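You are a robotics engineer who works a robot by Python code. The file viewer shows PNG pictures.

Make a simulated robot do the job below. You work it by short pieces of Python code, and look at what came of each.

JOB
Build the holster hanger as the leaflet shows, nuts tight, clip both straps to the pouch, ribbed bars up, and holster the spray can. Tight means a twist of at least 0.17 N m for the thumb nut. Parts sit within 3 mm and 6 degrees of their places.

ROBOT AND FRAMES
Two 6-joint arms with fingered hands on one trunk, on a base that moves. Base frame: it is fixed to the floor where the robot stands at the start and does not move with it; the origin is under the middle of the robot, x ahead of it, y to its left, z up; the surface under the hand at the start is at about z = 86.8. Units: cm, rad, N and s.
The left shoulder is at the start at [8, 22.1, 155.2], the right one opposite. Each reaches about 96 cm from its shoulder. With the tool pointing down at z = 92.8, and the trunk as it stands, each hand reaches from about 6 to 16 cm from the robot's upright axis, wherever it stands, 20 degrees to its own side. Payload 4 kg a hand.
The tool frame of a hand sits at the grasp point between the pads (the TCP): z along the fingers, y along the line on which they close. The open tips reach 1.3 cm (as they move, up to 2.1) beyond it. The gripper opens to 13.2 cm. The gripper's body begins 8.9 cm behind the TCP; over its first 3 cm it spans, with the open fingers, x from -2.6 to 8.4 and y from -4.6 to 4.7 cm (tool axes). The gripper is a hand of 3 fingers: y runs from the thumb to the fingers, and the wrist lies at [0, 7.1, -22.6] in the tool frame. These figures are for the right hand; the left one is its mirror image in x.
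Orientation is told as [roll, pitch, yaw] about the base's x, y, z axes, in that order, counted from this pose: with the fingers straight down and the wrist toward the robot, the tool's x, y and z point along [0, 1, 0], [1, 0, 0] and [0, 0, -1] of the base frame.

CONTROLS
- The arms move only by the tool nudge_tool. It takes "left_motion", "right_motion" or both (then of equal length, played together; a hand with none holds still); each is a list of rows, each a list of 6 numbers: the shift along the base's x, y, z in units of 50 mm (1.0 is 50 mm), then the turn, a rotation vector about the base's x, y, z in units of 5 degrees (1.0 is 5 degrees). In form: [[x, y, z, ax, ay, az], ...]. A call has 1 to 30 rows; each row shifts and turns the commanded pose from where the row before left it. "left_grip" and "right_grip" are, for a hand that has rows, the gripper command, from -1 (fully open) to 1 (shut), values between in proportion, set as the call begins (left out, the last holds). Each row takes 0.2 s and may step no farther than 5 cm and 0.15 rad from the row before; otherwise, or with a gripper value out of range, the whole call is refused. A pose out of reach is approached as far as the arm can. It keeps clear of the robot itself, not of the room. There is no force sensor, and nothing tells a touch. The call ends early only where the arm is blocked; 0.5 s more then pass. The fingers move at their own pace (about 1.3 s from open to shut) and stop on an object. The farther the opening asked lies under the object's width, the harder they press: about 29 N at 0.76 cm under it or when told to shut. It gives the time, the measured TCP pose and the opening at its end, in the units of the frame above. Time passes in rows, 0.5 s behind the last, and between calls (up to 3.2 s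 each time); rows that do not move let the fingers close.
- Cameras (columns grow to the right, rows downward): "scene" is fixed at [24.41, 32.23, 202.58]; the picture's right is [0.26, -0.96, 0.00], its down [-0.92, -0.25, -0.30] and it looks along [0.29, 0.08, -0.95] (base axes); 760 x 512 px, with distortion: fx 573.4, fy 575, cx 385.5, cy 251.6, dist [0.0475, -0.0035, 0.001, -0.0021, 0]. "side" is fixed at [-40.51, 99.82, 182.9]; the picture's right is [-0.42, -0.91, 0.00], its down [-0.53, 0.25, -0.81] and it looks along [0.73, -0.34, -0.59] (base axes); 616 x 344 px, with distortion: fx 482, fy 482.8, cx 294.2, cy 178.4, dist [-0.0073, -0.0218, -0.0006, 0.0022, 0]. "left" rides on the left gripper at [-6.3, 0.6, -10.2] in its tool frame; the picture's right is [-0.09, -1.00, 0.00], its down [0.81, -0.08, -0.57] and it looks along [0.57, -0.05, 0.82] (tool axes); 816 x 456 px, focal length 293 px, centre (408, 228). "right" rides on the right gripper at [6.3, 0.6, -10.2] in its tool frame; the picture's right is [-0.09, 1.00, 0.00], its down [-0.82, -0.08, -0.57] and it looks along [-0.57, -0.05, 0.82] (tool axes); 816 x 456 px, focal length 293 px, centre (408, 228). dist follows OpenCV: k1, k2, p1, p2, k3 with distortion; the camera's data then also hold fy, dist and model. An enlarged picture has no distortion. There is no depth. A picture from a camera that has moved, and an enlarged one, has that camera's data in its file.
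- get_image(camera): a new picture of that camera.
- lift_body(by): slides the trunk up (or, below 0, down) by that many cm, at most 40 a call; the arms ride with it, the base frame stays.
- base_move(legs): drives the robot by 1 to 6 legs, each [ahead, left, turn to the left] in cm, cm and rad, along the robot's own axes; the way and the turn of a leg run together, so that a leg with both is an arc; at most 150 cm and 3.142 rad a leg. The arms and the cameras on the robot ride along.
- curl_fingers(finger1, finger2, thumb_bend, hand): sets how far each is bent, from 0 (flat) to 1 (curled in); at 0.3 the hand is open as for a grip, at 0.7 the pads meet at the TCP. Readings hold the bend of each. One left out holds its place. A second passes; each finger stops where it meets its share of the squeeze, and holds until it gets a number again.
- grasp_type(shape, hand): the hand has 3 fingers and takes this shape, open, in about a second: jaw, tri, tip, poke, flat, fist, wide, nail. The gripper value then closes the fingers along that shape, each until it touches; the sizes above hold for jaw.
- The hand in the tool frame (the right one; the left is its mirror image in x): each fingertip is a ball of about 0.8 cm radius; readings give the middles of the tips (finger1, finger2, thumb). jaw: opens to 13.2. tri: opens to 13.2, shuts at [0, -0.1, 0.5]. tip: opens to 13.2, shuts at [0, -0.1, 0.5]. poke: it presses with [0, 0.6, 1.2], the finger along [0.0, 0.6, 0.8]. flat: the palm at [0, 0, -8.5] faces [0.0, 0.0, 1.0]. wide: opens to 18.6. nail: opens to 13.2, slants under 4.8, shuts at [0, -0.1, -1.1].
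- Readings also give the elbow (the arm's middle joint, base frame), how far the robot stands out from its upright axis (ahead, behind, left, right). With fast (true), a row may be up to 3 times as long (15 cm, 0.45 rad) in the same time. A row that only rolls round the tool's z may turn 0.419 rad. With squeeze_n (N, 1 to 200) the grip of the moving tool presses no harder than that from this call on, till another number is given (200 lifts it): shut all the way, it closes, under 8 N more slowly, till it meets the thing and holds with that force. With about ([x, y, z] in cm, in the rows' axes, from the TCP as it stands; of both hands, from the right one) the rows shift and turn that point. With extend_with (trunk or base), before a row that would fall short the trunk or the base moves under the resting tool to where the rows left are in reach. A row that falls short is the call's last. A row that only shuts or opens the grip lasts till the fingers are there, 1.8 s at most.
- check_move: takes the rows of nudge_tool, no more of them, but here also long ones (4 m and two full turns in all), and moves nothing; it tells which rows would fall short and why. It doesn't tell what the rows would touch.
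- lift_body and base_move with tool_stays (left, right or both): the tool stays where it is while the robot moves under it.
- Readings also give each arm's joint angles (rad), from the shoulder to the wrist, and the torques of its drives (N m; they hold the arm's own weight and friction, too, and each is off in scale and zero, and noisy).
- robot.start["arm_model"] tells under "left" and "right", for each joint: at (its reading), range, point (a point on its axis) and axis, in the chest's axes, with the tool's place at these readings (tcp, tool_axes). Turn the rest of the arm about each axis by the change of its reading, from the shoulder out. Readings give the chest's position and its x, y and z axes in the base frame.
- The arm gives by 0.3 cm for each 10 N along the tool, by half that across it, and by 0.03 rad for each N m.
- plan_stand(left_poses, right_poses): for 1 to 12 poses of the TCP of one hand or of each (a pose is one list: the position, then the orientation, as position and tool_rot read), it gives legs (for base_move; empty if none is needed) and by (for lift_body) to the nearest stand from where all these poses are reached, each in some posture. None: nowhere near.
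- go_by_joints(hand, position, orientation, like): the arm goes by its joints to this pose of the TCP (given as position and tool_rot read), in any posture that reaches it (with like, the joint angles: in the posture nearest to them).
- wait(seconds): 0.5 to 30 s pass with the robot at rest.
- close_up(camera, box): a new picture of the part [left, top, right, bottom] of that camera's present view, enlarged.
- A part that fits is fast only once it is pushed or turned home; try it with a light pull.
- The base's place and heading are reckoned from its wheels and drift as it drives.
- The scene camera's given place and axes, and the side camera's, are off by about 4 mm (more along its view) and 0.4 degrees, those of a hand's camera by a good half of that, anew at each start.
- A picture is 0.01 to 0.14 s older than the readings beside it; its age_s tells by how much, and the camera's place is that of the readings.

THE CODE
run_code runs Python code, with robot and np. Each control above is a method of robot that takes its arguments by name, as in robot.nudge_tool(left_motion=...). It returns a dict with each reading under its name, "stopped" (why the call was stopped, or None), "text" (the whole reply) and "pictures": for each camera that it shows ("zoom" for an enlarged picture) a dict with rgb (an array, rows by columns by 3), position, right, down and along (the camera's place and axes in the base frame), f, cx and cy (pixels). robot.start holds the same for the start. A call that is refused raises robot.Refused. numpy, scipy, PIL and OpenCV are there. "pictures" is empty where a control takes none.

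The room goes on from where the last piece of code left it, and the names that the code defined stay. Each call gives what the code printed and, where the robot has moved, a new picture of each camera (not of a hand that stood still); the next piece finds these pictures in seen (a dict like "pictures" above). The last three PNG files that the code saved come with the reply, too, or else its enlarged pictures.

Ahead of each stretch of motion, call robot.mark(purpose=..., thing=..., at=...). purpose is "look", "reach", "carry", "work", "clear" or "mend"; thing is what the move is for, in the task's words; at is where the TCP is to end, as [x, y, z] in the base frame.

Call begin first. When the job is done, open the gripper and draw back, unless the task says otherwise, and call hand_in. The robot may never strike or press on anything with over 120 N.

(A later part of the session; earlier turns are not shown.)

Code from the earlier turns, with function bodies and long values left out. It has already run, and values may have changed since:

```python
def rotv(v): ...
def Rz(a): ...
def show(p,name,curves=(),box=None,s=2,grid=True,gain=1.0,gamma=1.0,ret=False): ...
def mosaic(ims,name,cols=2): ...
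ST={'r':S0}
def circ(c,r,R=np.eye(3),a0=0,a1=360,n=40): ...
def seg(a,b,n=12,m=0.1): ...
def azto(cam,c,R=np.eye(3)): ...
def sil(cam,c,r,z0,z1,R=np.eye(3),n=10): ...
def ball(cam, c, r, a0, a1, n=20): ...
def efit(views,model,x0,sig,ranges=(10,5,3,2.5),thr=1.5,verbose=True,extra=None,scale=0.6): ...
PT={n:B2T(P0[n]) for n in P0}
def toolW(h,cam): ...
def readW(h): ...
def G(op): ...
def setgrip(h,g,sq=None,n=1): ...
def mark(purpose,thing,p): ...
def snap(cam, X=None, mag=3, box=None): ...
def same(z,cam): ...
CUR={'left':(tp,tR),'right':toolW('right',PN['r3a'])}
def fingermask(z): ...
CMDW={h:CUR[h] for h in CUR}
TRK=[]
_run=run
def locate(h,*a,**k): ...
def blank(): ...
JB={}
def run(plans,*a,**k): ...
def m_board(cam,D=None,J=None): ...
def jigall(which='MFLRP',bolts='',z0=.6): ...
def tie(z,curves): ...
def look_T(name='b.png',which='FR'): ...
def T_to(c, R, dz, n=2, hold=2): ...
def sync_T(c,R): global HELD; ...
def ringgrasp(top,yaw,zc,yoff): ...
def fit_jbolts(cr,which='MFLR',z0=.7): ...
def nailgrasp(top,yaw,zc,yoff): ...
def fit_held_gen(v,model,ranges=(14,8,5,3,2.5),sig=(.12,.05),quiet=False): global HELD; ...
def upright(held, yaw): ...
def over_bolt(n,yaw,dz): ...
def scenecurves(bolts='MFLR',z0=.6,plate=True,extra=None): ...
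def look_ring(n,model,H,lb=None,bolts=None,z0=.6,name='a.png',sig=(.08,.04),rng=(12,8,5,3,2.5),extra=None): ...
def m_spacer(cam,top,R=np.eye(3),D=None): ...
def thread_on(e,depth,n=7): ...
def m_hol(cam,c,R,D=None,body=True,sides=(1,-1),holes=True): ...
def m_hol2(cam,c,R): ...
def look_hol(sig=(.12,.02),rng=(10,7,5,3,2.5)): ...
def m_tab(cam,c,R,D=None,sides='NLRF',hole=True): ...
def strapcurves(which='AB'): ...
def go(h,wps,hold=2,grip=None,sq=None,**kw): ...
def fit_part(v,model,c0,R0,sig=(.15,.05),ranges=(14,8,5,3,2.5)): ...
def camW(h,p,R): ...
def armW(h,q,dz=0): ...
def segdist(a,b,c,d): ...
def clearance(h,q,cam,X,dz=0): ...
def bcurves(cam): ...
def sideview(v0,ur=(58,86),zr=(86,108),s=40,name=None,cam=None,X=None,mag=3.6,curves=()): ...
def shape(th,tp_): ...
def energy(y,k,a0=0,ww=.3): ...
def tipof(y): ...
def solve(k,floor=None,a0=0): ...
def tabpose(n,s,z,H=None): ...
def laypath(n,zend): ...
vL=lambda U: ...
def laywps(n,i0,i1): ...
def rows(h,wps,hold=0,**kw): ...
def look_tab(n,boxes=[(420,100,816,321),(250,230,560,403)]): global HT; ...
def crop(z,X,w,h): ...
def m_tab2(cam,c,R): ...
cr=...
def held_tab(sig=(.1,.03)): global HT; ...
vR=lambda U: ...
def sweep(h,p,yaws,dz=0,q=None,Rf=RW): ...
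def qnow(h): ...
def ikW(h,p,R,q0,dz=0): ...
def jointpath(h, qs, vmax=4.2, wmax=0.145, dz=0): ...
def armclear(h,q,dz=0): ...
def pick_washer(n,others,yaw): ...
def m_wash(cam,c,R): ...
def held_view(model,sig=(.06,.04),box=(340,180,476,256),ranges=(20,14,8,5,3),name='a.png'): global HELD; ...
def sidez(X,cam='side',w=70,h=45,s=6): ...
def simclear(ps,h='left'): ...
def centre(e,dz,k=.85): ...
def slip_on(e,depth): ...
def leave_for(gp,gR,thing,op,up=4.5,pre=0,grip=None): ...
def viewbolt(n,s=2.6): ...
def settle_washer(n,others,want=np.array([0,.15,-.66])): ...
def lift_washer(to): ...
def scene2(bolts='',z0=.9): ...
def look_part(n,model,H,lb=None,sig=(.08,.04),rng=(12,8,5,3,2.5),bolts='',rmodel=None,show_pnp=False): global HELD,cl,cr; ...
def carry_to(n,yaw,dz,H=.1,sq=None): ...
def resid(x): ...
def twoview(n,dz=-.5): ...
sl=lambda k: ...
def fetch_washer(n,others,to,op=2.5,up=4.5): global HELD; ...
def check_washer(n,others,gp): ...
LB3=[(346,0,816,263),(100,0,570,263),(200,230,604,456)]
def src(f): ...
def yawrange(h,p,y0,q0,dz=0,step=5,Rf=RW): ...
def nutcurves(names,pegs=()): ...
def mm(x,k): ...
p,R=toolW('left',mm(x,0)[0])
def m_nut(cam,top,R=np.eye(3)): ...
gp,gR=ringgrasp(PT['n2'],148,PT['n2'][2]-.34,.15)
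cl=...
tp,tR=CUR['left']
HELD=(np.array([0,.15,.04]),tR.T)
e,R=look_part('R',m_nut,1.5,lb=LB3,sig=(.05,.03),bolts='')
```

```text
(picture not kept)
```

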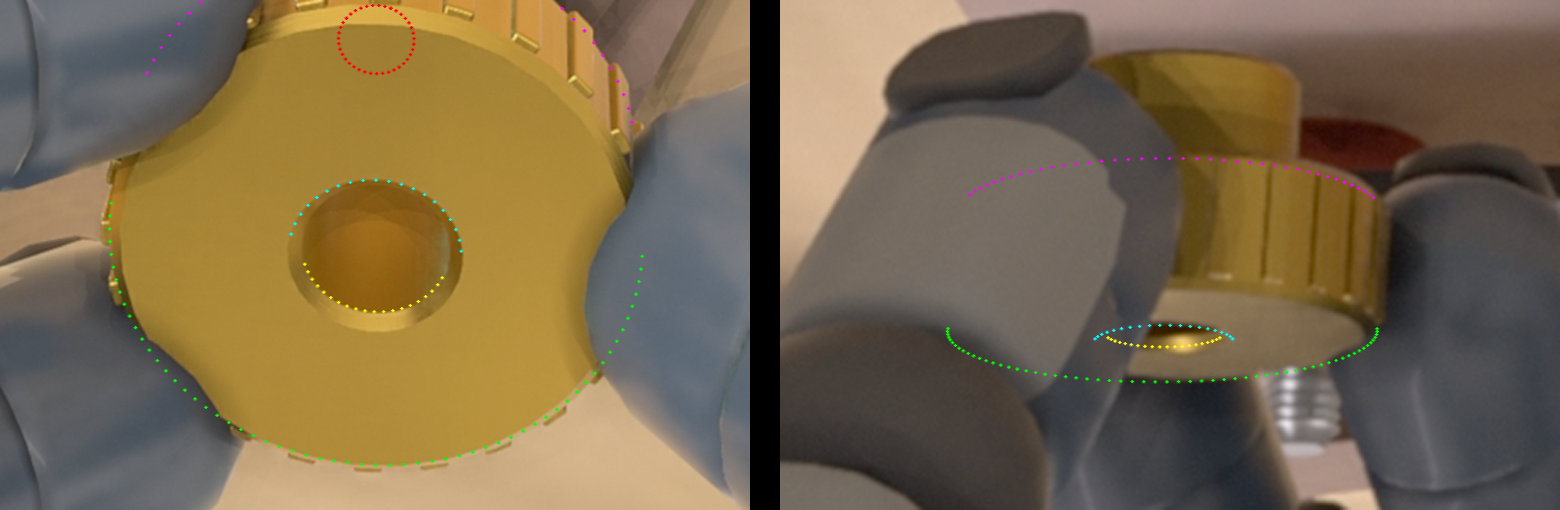

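```python
NC=.7
def m_nutside(cam,top,R=np.eye(3)):
    a=azto(cam,top,R)
    return m_nut(cam,top,R)+[circ(top-R@[0,0,1.47],NC,R,a0=a-80,a1=a+80,n=24)]+sil(cam,top,NC,-1.42,-1.0,R)+sil(cam,top,1.21,-.65,-.1,R)
def boltcurves(cam,n,z0=-.9,z1=-.15): return [circ(JB[n],.197,n=16)]+sil(cam,JB[n],.294,z0,z1)
def nutview(n,top,R,s=2.3):
    d=same(snap('right',JB[n]+[0,0,.5],6),cr)
    return show(d,None,m_nutside(d,top,R)+boltcurves(d,n)+[circ(JB[n]-[0,0,.98],.895)],s=s,grid=False,gamma=.7)
tp,tR=CUR['left'];top=tp+tR@HELD[0]
mosaic([nutview('R',top,tR@HELD[1])],'a.png')
print(sil(cr,top,1,-1,0)[0][:2])
```

```text
[[ 67.099 -18.16   91.293]
 [ 67.099 -18.16   91.404]]
at 367 s; pictures: a.png
```

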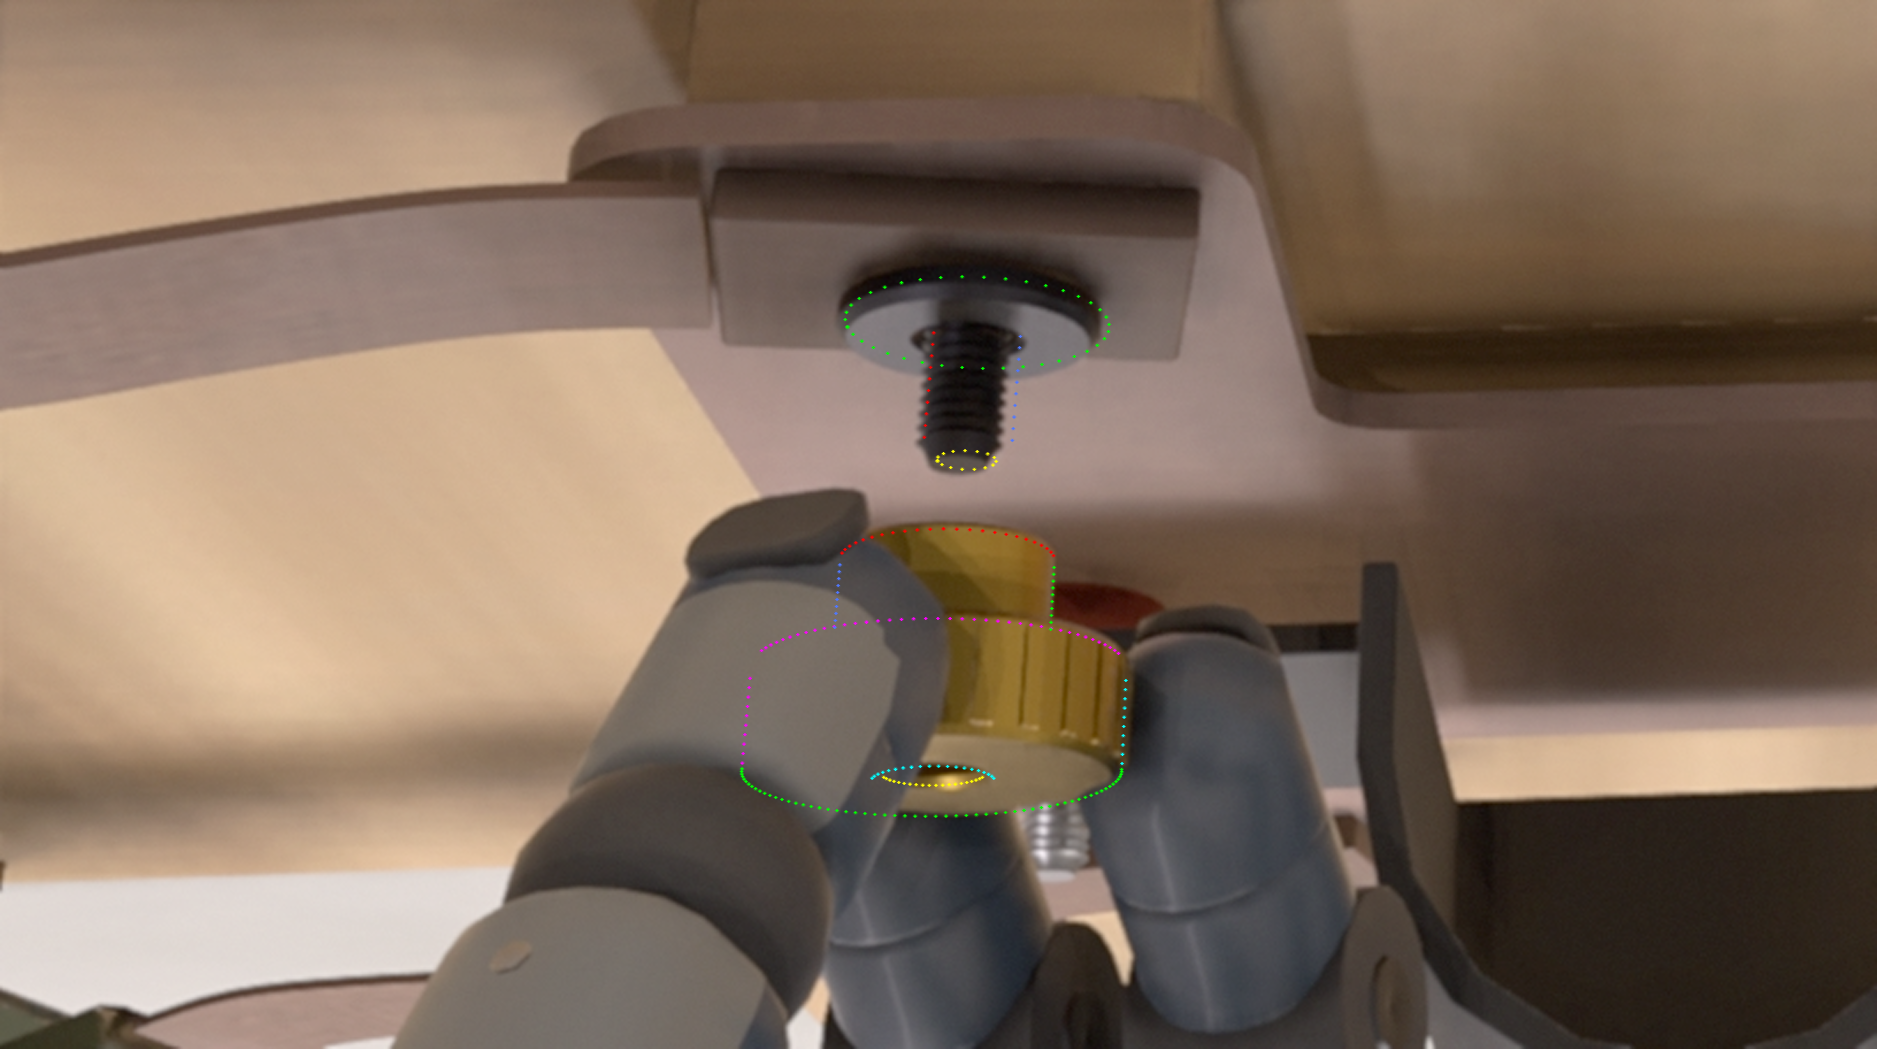

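```python
JB['R'][0]+=.04
tp,tR=CUR['left'];p=tp+[0.0,0.06,-0.75]
rows('left',[((tp+p)/2+[0,.02,0],tR),(p,tR)],hold=1)
def look_nut(n,lb=None,s=1.5,bolts=''):
    global HELD,cl,cr
    cl=locate('left',lb or LB3,scene2(bolts,1.7),mask=True,ranges=(10,7,5,3,2.5))[0]
    tp,tR=CUR['left'];c0=tp+tR@HELD[0]
    b=same(snap('left',c0,6),cl);b['mask']=fingermask(b)
    c,R,m,x=fit_part([b],m_nut,c0,tR@HELD[1],sig=(.05,.03),ranges=(12,8,5,3,2.5))
    HELD=(tR.T@(c-tp),tR.T@R);e=c-R@[0,0,1.5]-JB[n];print('>>> bottom - tip',e,'in tool',HELD[0],'axis',R[:,2],'open',ST['r']['left_opening'])
    d=same(snap('right',JB[n]+[0,0,.3],6),cr)
    mosaic([show(b,None,m_nut(b,c,R),s=1.,box=crop(b,c,260,240),gamma=.7,grid=False),show(d,None,m_nutside(d,c,R)+boltcurves(d,n),s=2.4,box=crop(d,JB[n]+[0,0,.3],230,170),gamma=.7,grid=False)],'a.png')
    return e,R
e,R=look_nut('R');print(ST['r']['left_joint torques'])
```

```text
left at [ 65.98 -17.85  91.67] yaw 107.7 off [-0.09  0.23  0.15] [-0.35 -0.18 -0.07] open 1.83 t 367.5 chest z 139.43
fit ['35/404 med 0.21', '59/404 med 0.17', '46/404 med 0.29']
left pnp d [ 0.05  0.08 -0.13] [0.01 0.11 0.23] sd [0.01 0.02 0.01] tool [ 66.05  -17.926  91.494] yaw 107.87 tilt [-0.22 -0.12] vs CUR [-0.03  0.16 -0.02]
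   actual-cmd [ 0.19  0.44 -0.04] [-0.26  0.22 -0.23]
fit ['96/140 med 0.42']
part at [ 66.101 -17.723  91.533] rot [ -1.5  -1.1 -40.1] moved [ 0.004 -0.001  0.016]
>>> bottom - tip [-0.013  0.124 -0.074] in tool [-0.111  0.178 -0.04 ] axis [-0.009  0.031  0.999] open 1.83
[0.21, 15.46, -0.22, 7.88, 0.2, 0.57, -0.15]
at 368 s; pictures: scene, left, side, b.png
```

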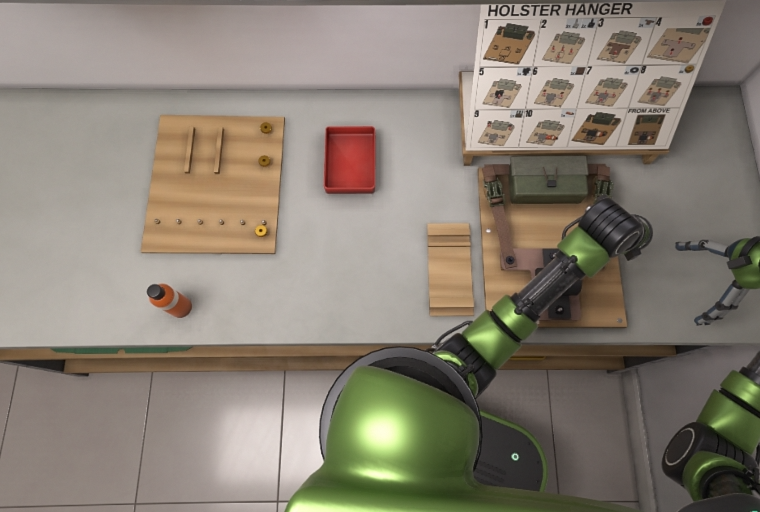

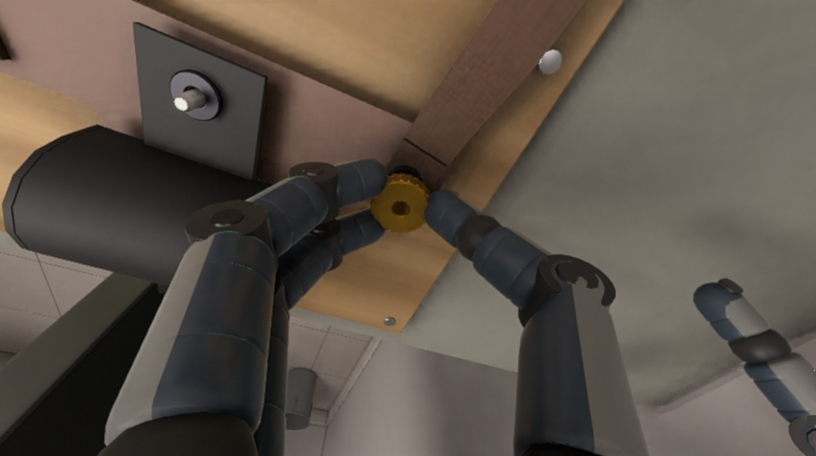

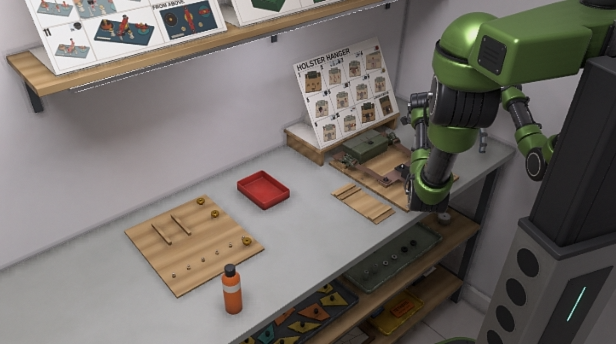

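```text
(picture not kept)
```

```python
tp,tR=CUR['left'];top=tp+tR@HELD[0]
mosaic([nutview('R',top,tR@HELD[1])],'c.png')
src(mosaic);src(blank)
```

```text
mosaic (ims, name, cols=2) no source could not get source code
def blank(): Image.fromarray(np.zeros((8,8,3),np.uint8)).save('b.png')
at 368 s; pictures: c.png
```

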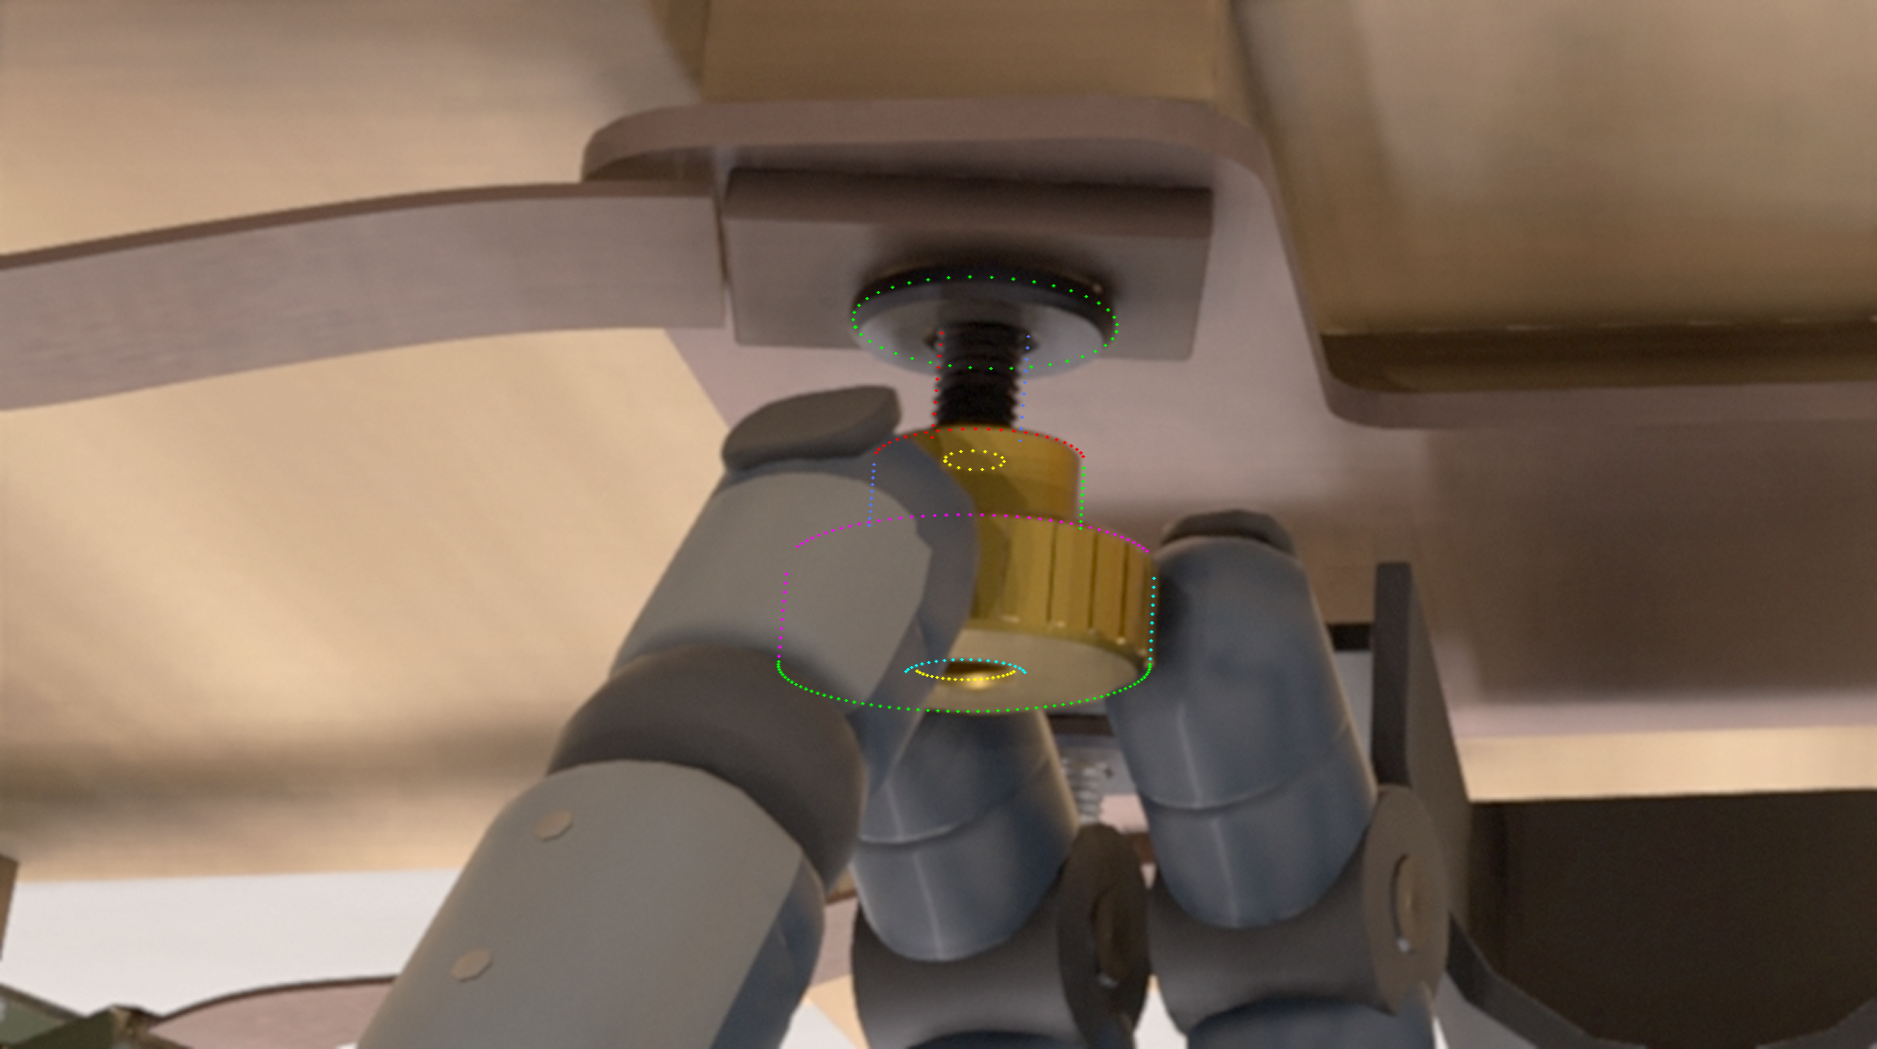

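```python
def look_nut(n,lb=None,bolts='',name='c.png'):
    global HELD,cl,cr
    cl=locate('left',lb or LB3,scene2(bolts,1.7),mask=True,ranges=(10,7,5,3,2.5))[0]
    tp,tR=CUR['left'];c0=tp+tR@HELD[0]
    b=same(snap('left',c0,6),cl);b['mask']=fingermask(b)
    c,R,m,x=fit_part([b],m_nut,c0,tR@HELD[1],sig=(.05,.03),ranges=(12,8,5,3,2.5))
    HELD=(tR.T@(c-tp),tR.T@R);e=c-R@[0,0,1.5]-JB[n];print('>>> bottom - tip',e,'in tool',HELD[0],'axis',R[:,2],'open',ST['r']['left_opening'],'tq',ST['r']['left_joint torques'])
    d=same(snap('right',JB[n]+[0,0,.3],6),cr)
    mosaic([show(b,None,m_nut(b,c,R),s=1.5,box=crop(b,c,230,210),gamma=.7,grid=False),show(d,None,m_nutside(d,c,R)+boltcurves(d,n),s=2.2,box=crop(d,JB[n]+[0,0,.3],190,145),gamma=.7,grid=False)],name)
    return e,R
tp,tR=CUR['left'];p=tp+[0.02,-0.07,-0.27]
rows('left',[((tp+p)/2+[0,-.02,0],tR),(p,tR)],hold=1)
e,R=look_nut('R')
```

```text
left at [ 65.94 -17.88  91.33] yaw 107.7 off [-0.12  0.12  0.11] [-0.01 -0.2  -0.13] open 1.84 t 368.3 chest z 139.43
fit ['39/404 med 0.26', '65/404 med 0.42', '47/404 med 0.51']
left pnp d [ 0.04 -0.05 -0.06] [0.26 0.17 0.15] sd [0.01 0.02 0.  ] tool [ 66.05  -17.98   91.186] yaw 107.79 tilt [-0.26  0.22] vs CUR [-0.02  0.02 -0.04]
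   actual-cmd [ 0.17  0.46 -0.08] [ 0.07  0.26 -0.31]
fit ['95/140 med 0.44']
part at [ 66.104 -17.789  91.218] rot [ -1.   -0.9 -40.2] moved [ 0.003 -0.013 -0.008]
>>> bottom - tip [-0.009  0.071 -0.389] in tool [-0.11   0.165 -0.032] axis [-0.009  0.022  1.   ] open 1.84 tq [-0.53, 14.82, -0.37, 8.16, 0.12, 0.57, -0.13]
at 368 s; pictures: scene, left, side, b.png, c.png
```

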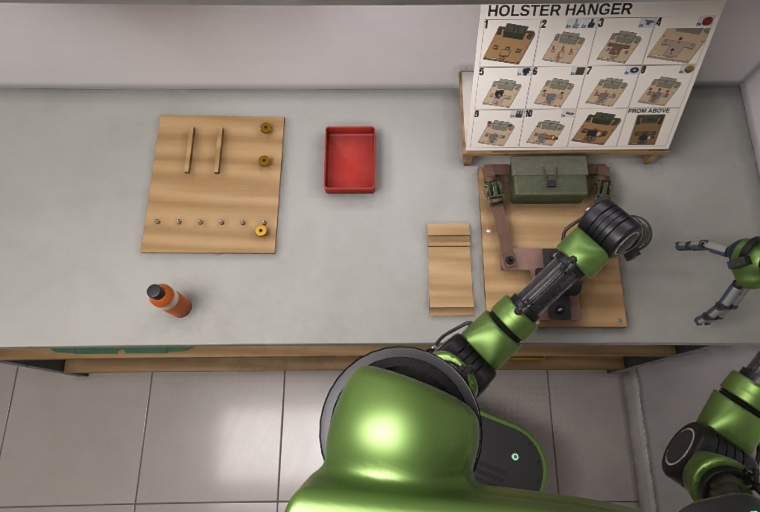

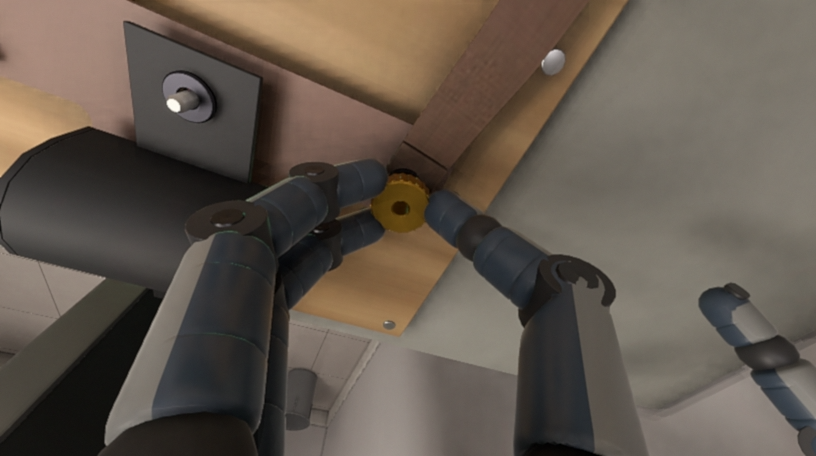

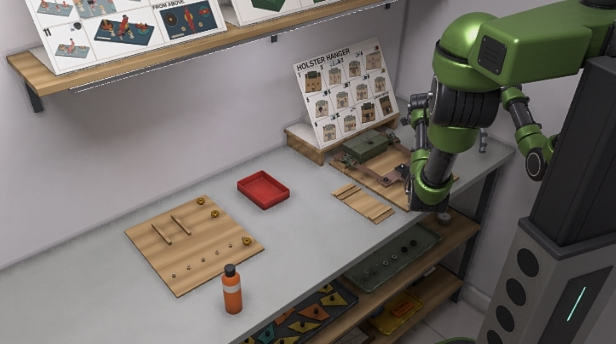

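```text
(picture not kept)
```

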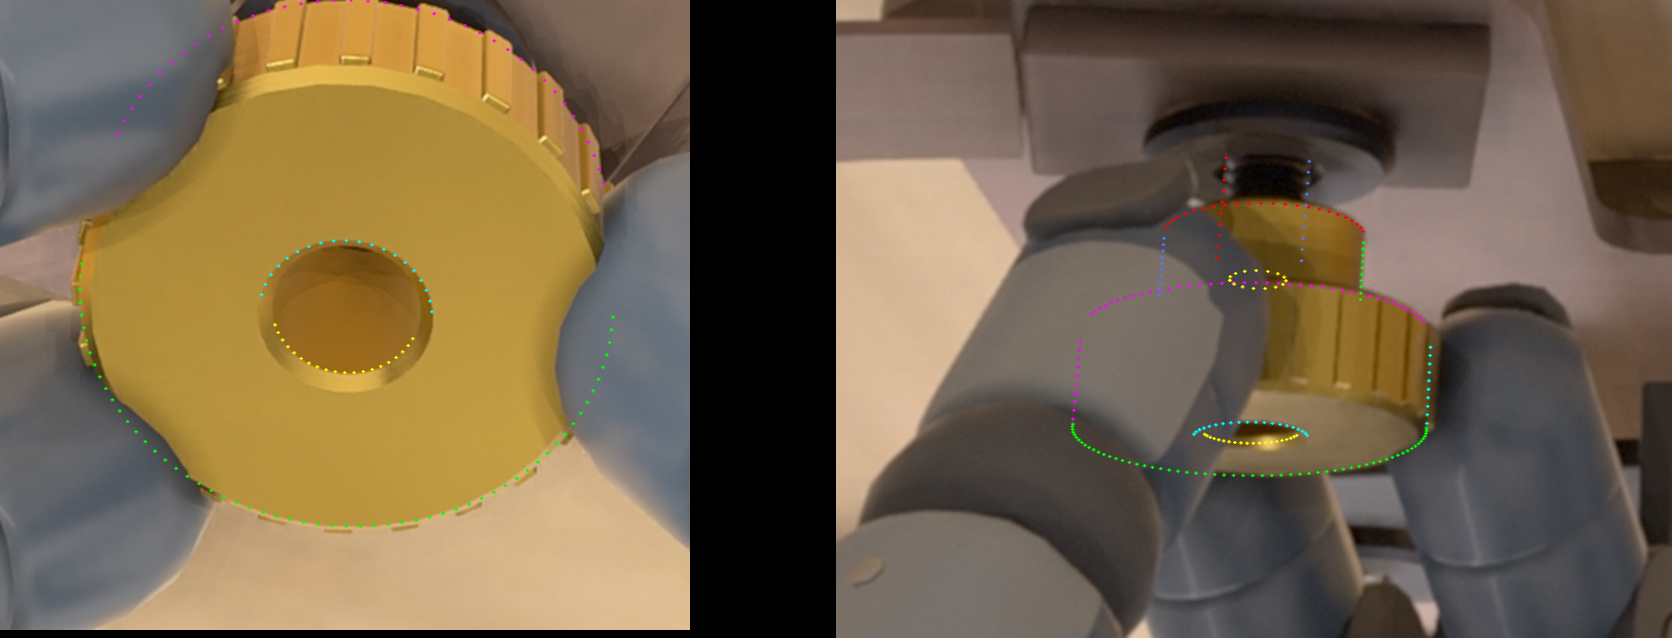

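```python
tp,tR=CUR['left'];p=tp+[0.0,-0.03,-0.3]
rows('left',[((tp+p)/2,tR),(p,tR)],hold=1)
e,R=look_nut('R',name='d.png')
```

```text
left at [ 66.04 -17.88  91.16] yaw 107.7 off [-0.01  0.13  0.27] [-0.45 -0.28 -0.04] open 1.84 t 368.9 chest z 139.44
fit ['40/404 med 0.41', '76/404 med 0.54', '44/404 med 0.48']
left pnp d [ 0.13  0.01 -0.2 ] [0.35 0.16 0.2 ] sd [0.01 0.02 0.  ] tool [ 66.013 -18.008  91.044] yaw 107.75 tilt [-0.23  0.25] vs CUR [-0.04  0.    0.16]
   actual-cmd [0.13 0.46 0.08] [ 0.11  0.23 -0.35]
fit ['93/140 med 0.43']
part at [ 66.08  -17.842  91.131] rot [ -0.4  -1.5 -40.2] moved [ 0.012 -0.025  0.056]
>>> bottom - tip [-0.014  0.028 -0.476] in tool [-0.114  0.138 -0.087] axis [-0.022  0.015  1.   ] open 1.84 tq [-0.54, 13.47, -0.15, 6.87, 0.07, 0.23, -0.09]
at 369 s; pictures: scene, side, b.png, d.png
```

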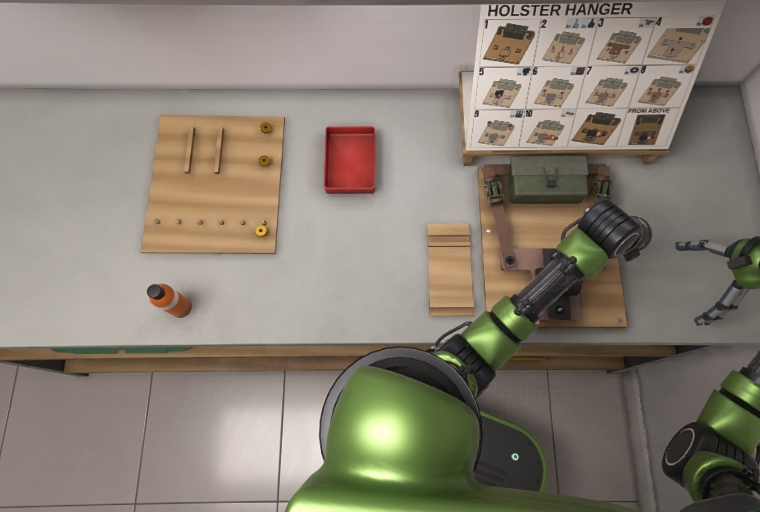

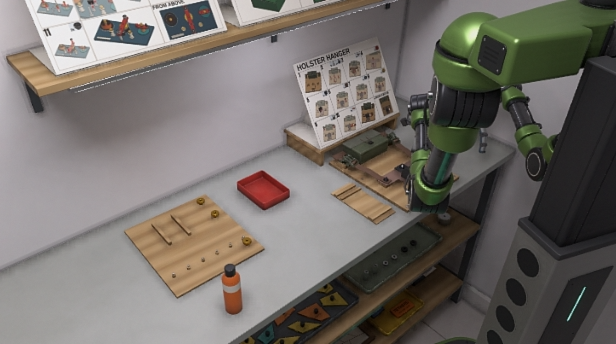

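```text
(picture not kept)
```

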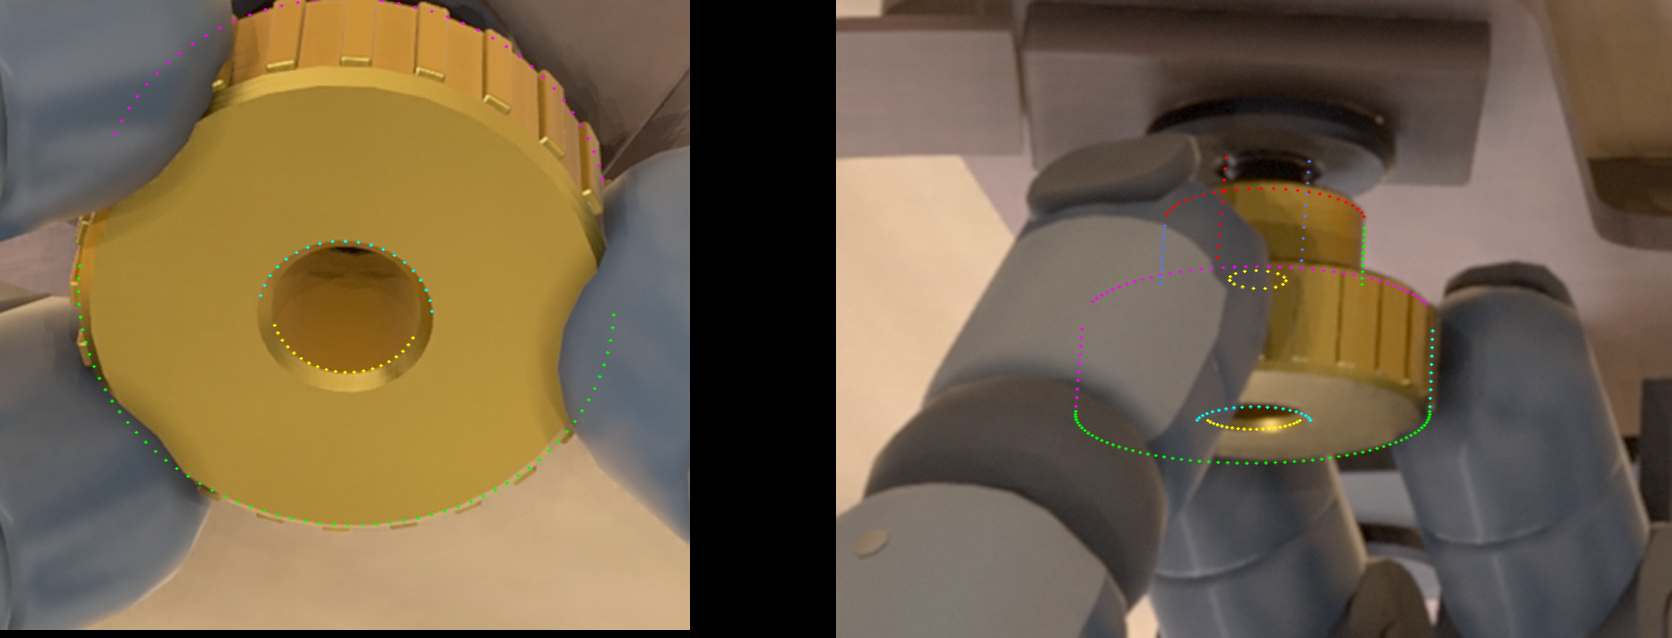

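```python
for i,t in enumerate(TRK):
    if np.linalg.norm(t[0][:2]-JB['R'][:2])<4 or i>len(TRK)-28: print(i,t[0].round(1),t[1].round(2),t[2].round(2))
print(CMDW['left'][0],readW('left')[0],CUR['left'][0])
import dis
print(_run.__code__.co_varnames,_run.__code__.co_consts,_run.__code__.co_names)
print(ST['r']['text'])
```

```text
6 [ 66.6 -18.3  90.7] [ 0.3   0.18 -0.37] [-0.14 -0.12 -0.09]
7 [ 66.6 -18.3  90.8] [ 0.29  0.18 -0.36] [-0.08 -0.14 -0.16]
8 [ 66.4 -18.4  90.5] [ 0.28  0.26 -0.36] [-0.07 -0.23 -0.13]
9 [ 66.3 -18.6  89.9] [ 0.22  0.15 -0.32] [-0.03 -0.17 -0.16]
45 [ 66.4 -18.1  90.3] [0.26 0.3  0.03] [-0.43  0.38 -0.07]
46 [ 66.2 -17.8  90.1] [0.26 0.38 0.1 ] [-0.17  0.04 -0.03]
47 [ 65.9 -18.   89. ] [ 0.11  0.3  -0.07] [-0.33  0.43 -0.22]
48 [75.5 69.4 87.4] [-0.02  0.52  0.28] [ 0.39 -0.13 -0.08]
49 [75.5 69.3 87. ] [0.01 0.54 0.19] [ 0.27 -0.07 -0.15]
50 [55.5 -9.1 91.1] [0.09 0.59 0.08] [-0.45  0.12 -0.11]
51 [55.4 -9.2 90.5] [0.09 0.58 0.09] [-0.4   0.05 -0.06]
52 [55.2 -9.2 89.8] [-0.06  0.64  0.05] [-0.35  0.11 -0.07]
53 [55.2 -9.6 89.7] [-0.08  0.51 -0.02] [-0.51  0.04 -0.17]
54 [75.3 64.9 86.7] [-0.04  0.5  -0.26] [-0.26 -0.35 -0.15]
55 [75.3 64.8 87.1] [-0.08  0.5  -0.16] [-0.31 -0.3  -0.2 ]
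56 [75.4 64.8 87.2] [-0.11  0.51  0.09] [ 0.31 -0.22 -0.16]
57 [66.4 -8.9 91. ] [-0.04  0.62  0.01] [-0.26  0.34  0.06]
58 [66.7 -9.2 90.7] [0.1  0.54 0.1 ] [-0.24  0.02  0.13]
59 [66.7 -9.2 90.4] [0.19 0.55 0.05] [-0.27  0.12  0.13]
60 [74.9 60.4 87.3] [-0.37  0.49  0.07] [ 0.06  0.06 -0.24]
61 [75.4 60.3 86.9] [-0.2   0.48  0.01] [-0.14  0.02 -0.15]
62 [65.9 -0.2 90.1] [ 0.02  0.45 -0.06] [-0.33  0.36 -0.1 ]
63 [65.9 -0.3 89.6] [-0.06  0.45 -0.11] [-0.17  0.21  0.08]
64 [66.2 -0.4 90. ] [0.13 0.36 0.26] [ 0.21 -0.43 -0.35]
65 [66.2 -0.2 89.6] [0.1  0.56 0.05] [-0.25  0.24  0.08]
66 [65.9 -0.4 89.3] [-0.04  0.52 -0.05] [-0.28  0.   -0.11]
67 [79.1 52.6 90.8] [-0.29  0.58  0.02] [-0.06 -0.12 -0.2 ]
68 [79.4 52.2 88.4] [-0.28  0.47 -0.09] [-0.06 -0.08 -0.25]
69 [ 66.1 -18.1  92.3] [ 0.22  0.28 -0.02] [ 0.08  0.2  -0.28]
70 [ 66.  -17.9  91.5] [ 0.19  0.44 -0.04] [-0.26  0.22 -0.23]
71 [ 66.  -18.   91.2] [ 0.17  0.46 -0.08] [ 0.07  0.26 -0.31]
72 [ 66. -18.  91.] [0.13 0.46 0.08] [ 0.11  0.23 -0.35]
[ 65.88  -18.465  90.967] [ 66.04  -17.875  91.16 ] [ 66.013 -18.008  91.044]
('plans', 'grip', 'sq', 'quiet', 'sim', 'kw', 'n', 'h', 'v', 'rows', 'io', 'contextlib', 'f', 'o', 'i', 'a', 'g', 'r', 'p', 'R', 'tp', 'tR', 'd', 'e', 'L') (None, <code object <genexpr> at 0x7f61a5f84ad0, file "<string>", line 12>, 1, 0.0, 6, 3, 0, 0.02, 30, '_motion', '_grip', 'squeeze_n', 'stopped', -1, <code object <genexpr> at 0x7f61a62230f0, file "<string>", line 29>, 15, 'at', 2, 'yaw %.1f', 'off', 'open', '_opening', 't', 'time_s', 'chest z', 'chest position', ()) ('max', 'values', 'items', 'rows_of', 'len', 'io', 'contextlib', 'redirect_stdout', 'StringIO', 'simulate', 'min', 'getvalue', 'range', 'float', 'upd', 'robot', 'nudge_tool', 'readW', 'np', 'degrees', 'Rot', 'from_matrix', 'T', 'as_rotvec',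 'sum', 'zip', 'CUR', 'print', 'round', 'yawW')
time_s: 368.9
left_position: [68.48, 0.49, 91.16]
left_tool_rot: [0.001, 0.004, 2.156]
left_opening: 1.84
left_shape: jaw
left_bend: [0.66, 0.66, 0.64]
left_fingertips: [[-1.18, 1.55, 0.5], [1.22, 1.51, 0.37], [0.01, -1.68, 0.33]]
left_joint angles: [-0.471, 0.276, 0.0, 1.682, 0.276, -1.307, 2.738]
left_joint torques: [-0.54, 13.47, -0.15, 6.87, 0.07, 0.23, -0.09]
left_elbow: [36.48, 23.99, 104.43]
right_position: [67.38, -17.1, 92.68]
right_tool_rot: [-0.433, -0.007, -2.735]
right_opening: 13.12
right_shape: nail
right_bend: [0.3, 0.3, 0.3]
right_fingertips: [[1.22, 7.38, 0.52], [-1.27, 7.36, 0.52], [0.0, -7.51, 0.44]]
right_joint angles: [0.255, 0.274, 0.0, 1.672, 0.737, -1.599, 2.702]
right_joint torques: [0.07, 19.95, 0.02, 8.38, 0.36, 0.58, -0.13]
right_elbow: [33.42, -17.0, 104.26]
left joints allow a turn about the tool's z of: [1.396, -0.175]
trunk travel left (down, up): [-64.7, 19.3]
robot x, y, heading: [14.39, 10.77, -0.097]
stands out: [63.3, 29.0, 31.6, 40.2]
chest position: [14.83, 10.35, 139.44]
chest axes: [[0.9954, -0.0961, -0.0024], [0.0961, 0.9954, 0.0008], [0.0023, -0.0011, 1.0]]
at 369 s; pictures: none, as the robot has not moved
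```

```python
def arcposes(p0,R0,c,dyaw,dz=0,step=.145,shift=np.zeros(3)):
    n=int(np.ceil(abs(np.radians(dyaw))/step));out=[]
    for k in range(1,n+1):
        Q=Rz(np.radians(dyaw)*k/n);out.append((np.r_[c[:2],0]+Q@(p0-np.r_[c[:2],0])+(np.array([0,0,dz])+shift)*k/n,Q@R0))
    return out
def twist(dyaw,dz=0,hold=0,c=None,**kw):
    tp,tR=CUR['left'];c=tp+tR@HELD[0] if c is None else c
    return rows('left',arcposes(tp,tR,c,dyaw,dz),hold=hold,**kw)
mark('work','thumb nut on bolt R',CUR['left'][0])
twist(-66,-.03)
e,R=look_nut('R',name='c.png')
```

```text
left at [ 65.75 -17.8   91.06] yaw 41.8 off [-0.15  0.05  0.05] [-0.36 -0.06  0.04] open 1.86 t 371.0 chest z 139.43
fit ['43/404 med 0.22', '34/404 med 0.20', '80/404 med 0.70']
left pnp d [0.24 0.21 0.14] [-0.2  -0.2   0.16] sd [0.01 0.01 0.01] tool [ 66.123 -17.787  91.276] yaw 42.06 tilt [ 0.39 -0.17] vs CUR [0.22 0.06 0.26]
   actual-cmd [0.35 0.52 0.34] [-0.23 -0.26 -0.04]
fit ['96/140 med 0.26']
part at [ 66.3   -17.797  91.381] rot [  -0.2   -2.8 -105.9] moved [-0.002 -0.018  0.017]
>>> bottom - tip [ 0.206  0.042 -0.225] in tool [-0.126  0.124 -0.105] axis [-0.023  0.036  0.999] open 1.86 tq [-0.87, 16.36, -0.26, 6.59, 0.49, -0.3, 0.0]
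at 371 s; pictures: scene, left, side, b.png, c.png
```

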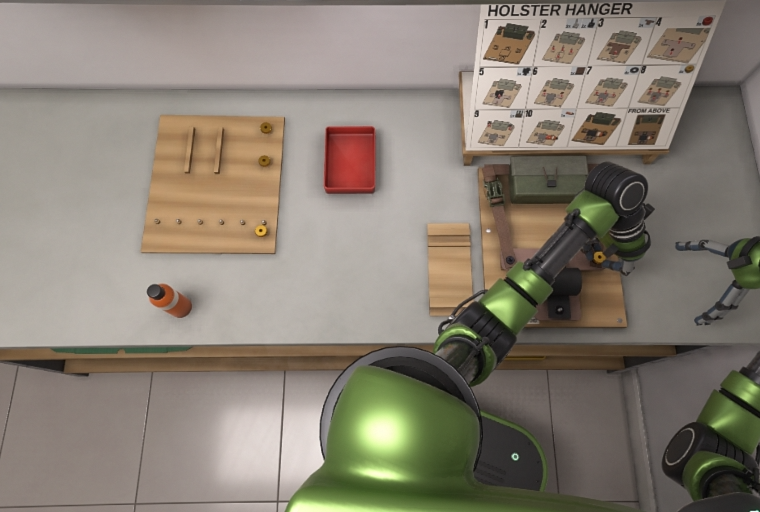

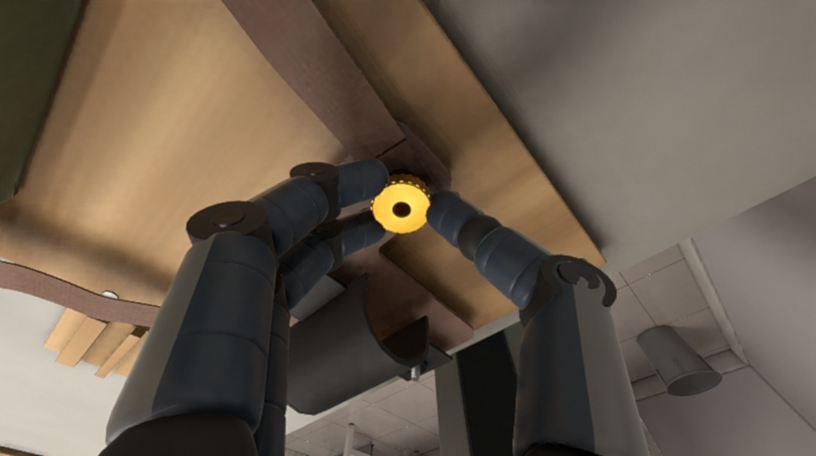

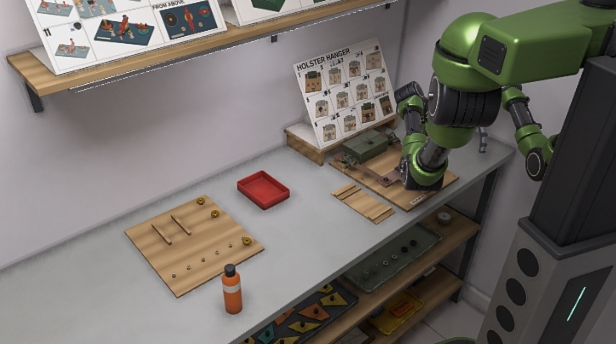

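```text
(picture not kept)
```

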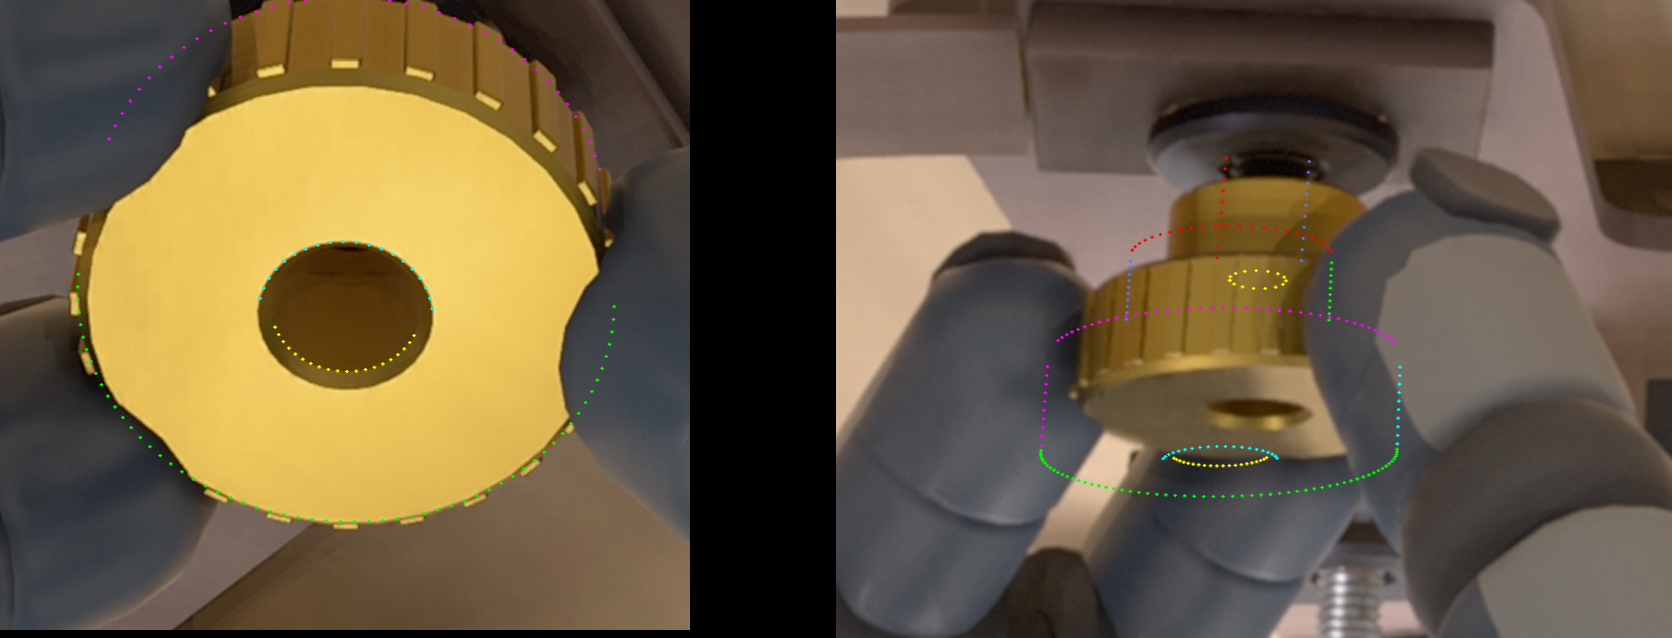

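```python
TRK.pop()
NZ={}
def nutz(n,z0=None,show_=True,rng=(14,8,5,3,2.5),sig=(.08,.01,.2,.02)):
    d=same(snap('right',JB[n]+[0,0,.3],6),cr);d['mask']=fingermask(d)
    z0=z0 or NZ.get(n,JB[n][2]+.98)
    f=lambda x:(np.r_[JB[n][:2],z0]+x[:3],rotv(np.r_[x[3:5],0]))
    m=lambda x,k:(d,m_nutside(d,*f(x)))
    x,s=efit([d],m,np.zeros(5),[sig[0],sig[1],sig[2],sig[3],sig[3]],ranges=rng);top,R=f(x);NZ[n]=top[2]
    print('nut',n,'top',top,'bottom-tip %.3f'%(top[2]-1.5-JB[n][2]),'tilt',np.degrees(x[3:]).round(1))
    return top,R,show(d,None,m_nutside(d,top,R) if show_ else [],s=2.2,box=crop(d,JB[n]+[0,0,.3],190,145),gamma=.7,grid=False)
def hand_from_nut(top,box=(330,160,486,256)):
    global HELD
    p0,R0=readW('left');z=snap('left',box=list(box));z['mask']=fingermask(z);tp,tR=toolW('left',z)
    c0=tp+tR@(CUR['left'][1].T@(top-CUR['left'][0]))
    c,R,m,x=fit_part([z],m_nut,c0,np.eye(3),sig=(.2,.015),ranges=(24,14,8,5,3,2.5))
    HELD=(tR.T@(c-tp),tR.T@R);p=top-tR@HELD[0];print('nut in tool',HELD[0],'tool',p,'vs CUR',p-CUR['left'][0],'vs cmd',p-CMDW['left'][0]);CUR['left']=(p,tR)
    return show(z,None,m_nut(z,c,R),s=.8,gamma=.7,grid=False)
top,R,im=nutz('R')
CUR['left']=(top-readW('left')[1]@HELD[0],readW('left')[1])
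mosaic([im,hand_from_nut(top)],'a.png')
```

```text
fit ['119/204 med 0.57']
nut R top [ 66.072 -17.894  91.088] bottom-tip -0.520 tilt [0.4 0. ]
fit ['94/140 med 0.29']
part at [ 66.032 -17.953  91.268] rot [-1.6 -1.4  0. ] moved [-0.002  0.001 -0.004]
nut in tool [-0.124  0.124 -0.101] tool [ 65.897 -17.885  90.987] vs CUR [ 0.001 -0.002  0.004] vs cmd [0.128 0.421 0.05 ]
at 371 s; pictures: a.png
```

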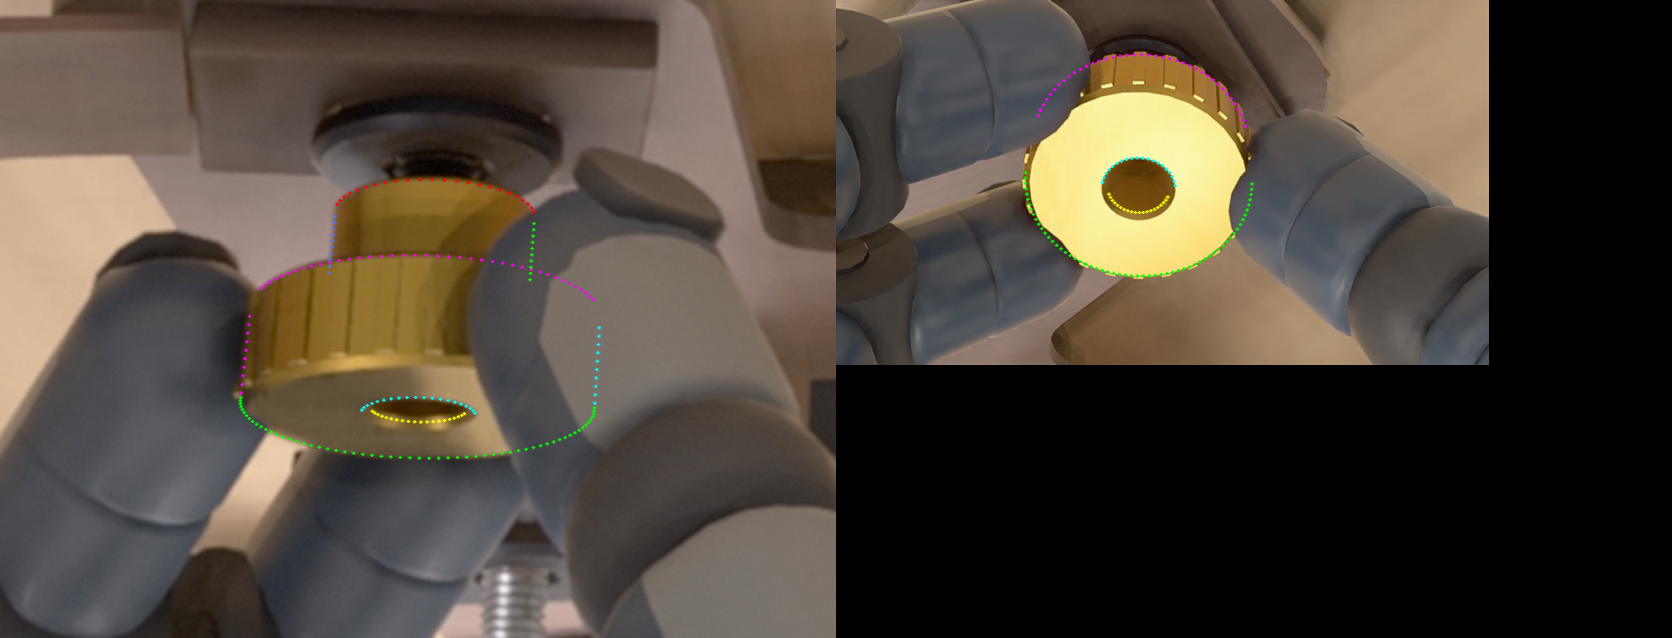

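```python
tp,tR=CUR['left'];F=np.array(ST['r']['left_fingertips']);print(F)
d=same(snap('right',JB['R']+[-.6,-.6,.6],6),cr)
W=lambda x:tp+np.array(x)@tR.T
th=F[2];cv=[ball(d,W(th),.8,0,360,40),ball(d,W(F[0]),.8,0,360,40),seg(W(th+[-.45,-.2,1.0]),W(th+[.45,-.2,1.0])),seg(W(th+[-.45,-.6,.6]),W(th+[.45,-.6,.6])),seg(W(F[0]+[-.45,.2,1.0]),W(F[0]+[.45,.2,1.0]))]
mosaic([show(d,None,cv,s=2.3,gamma=.6,grid=False)],'c.png')
```

```text
[[-1.18  1.55  0.5 ]
 [ 1.16  1.44  0.36]
 [ 0.01 -1.68  0.33]]
at 371 s; pictures: c.png
```

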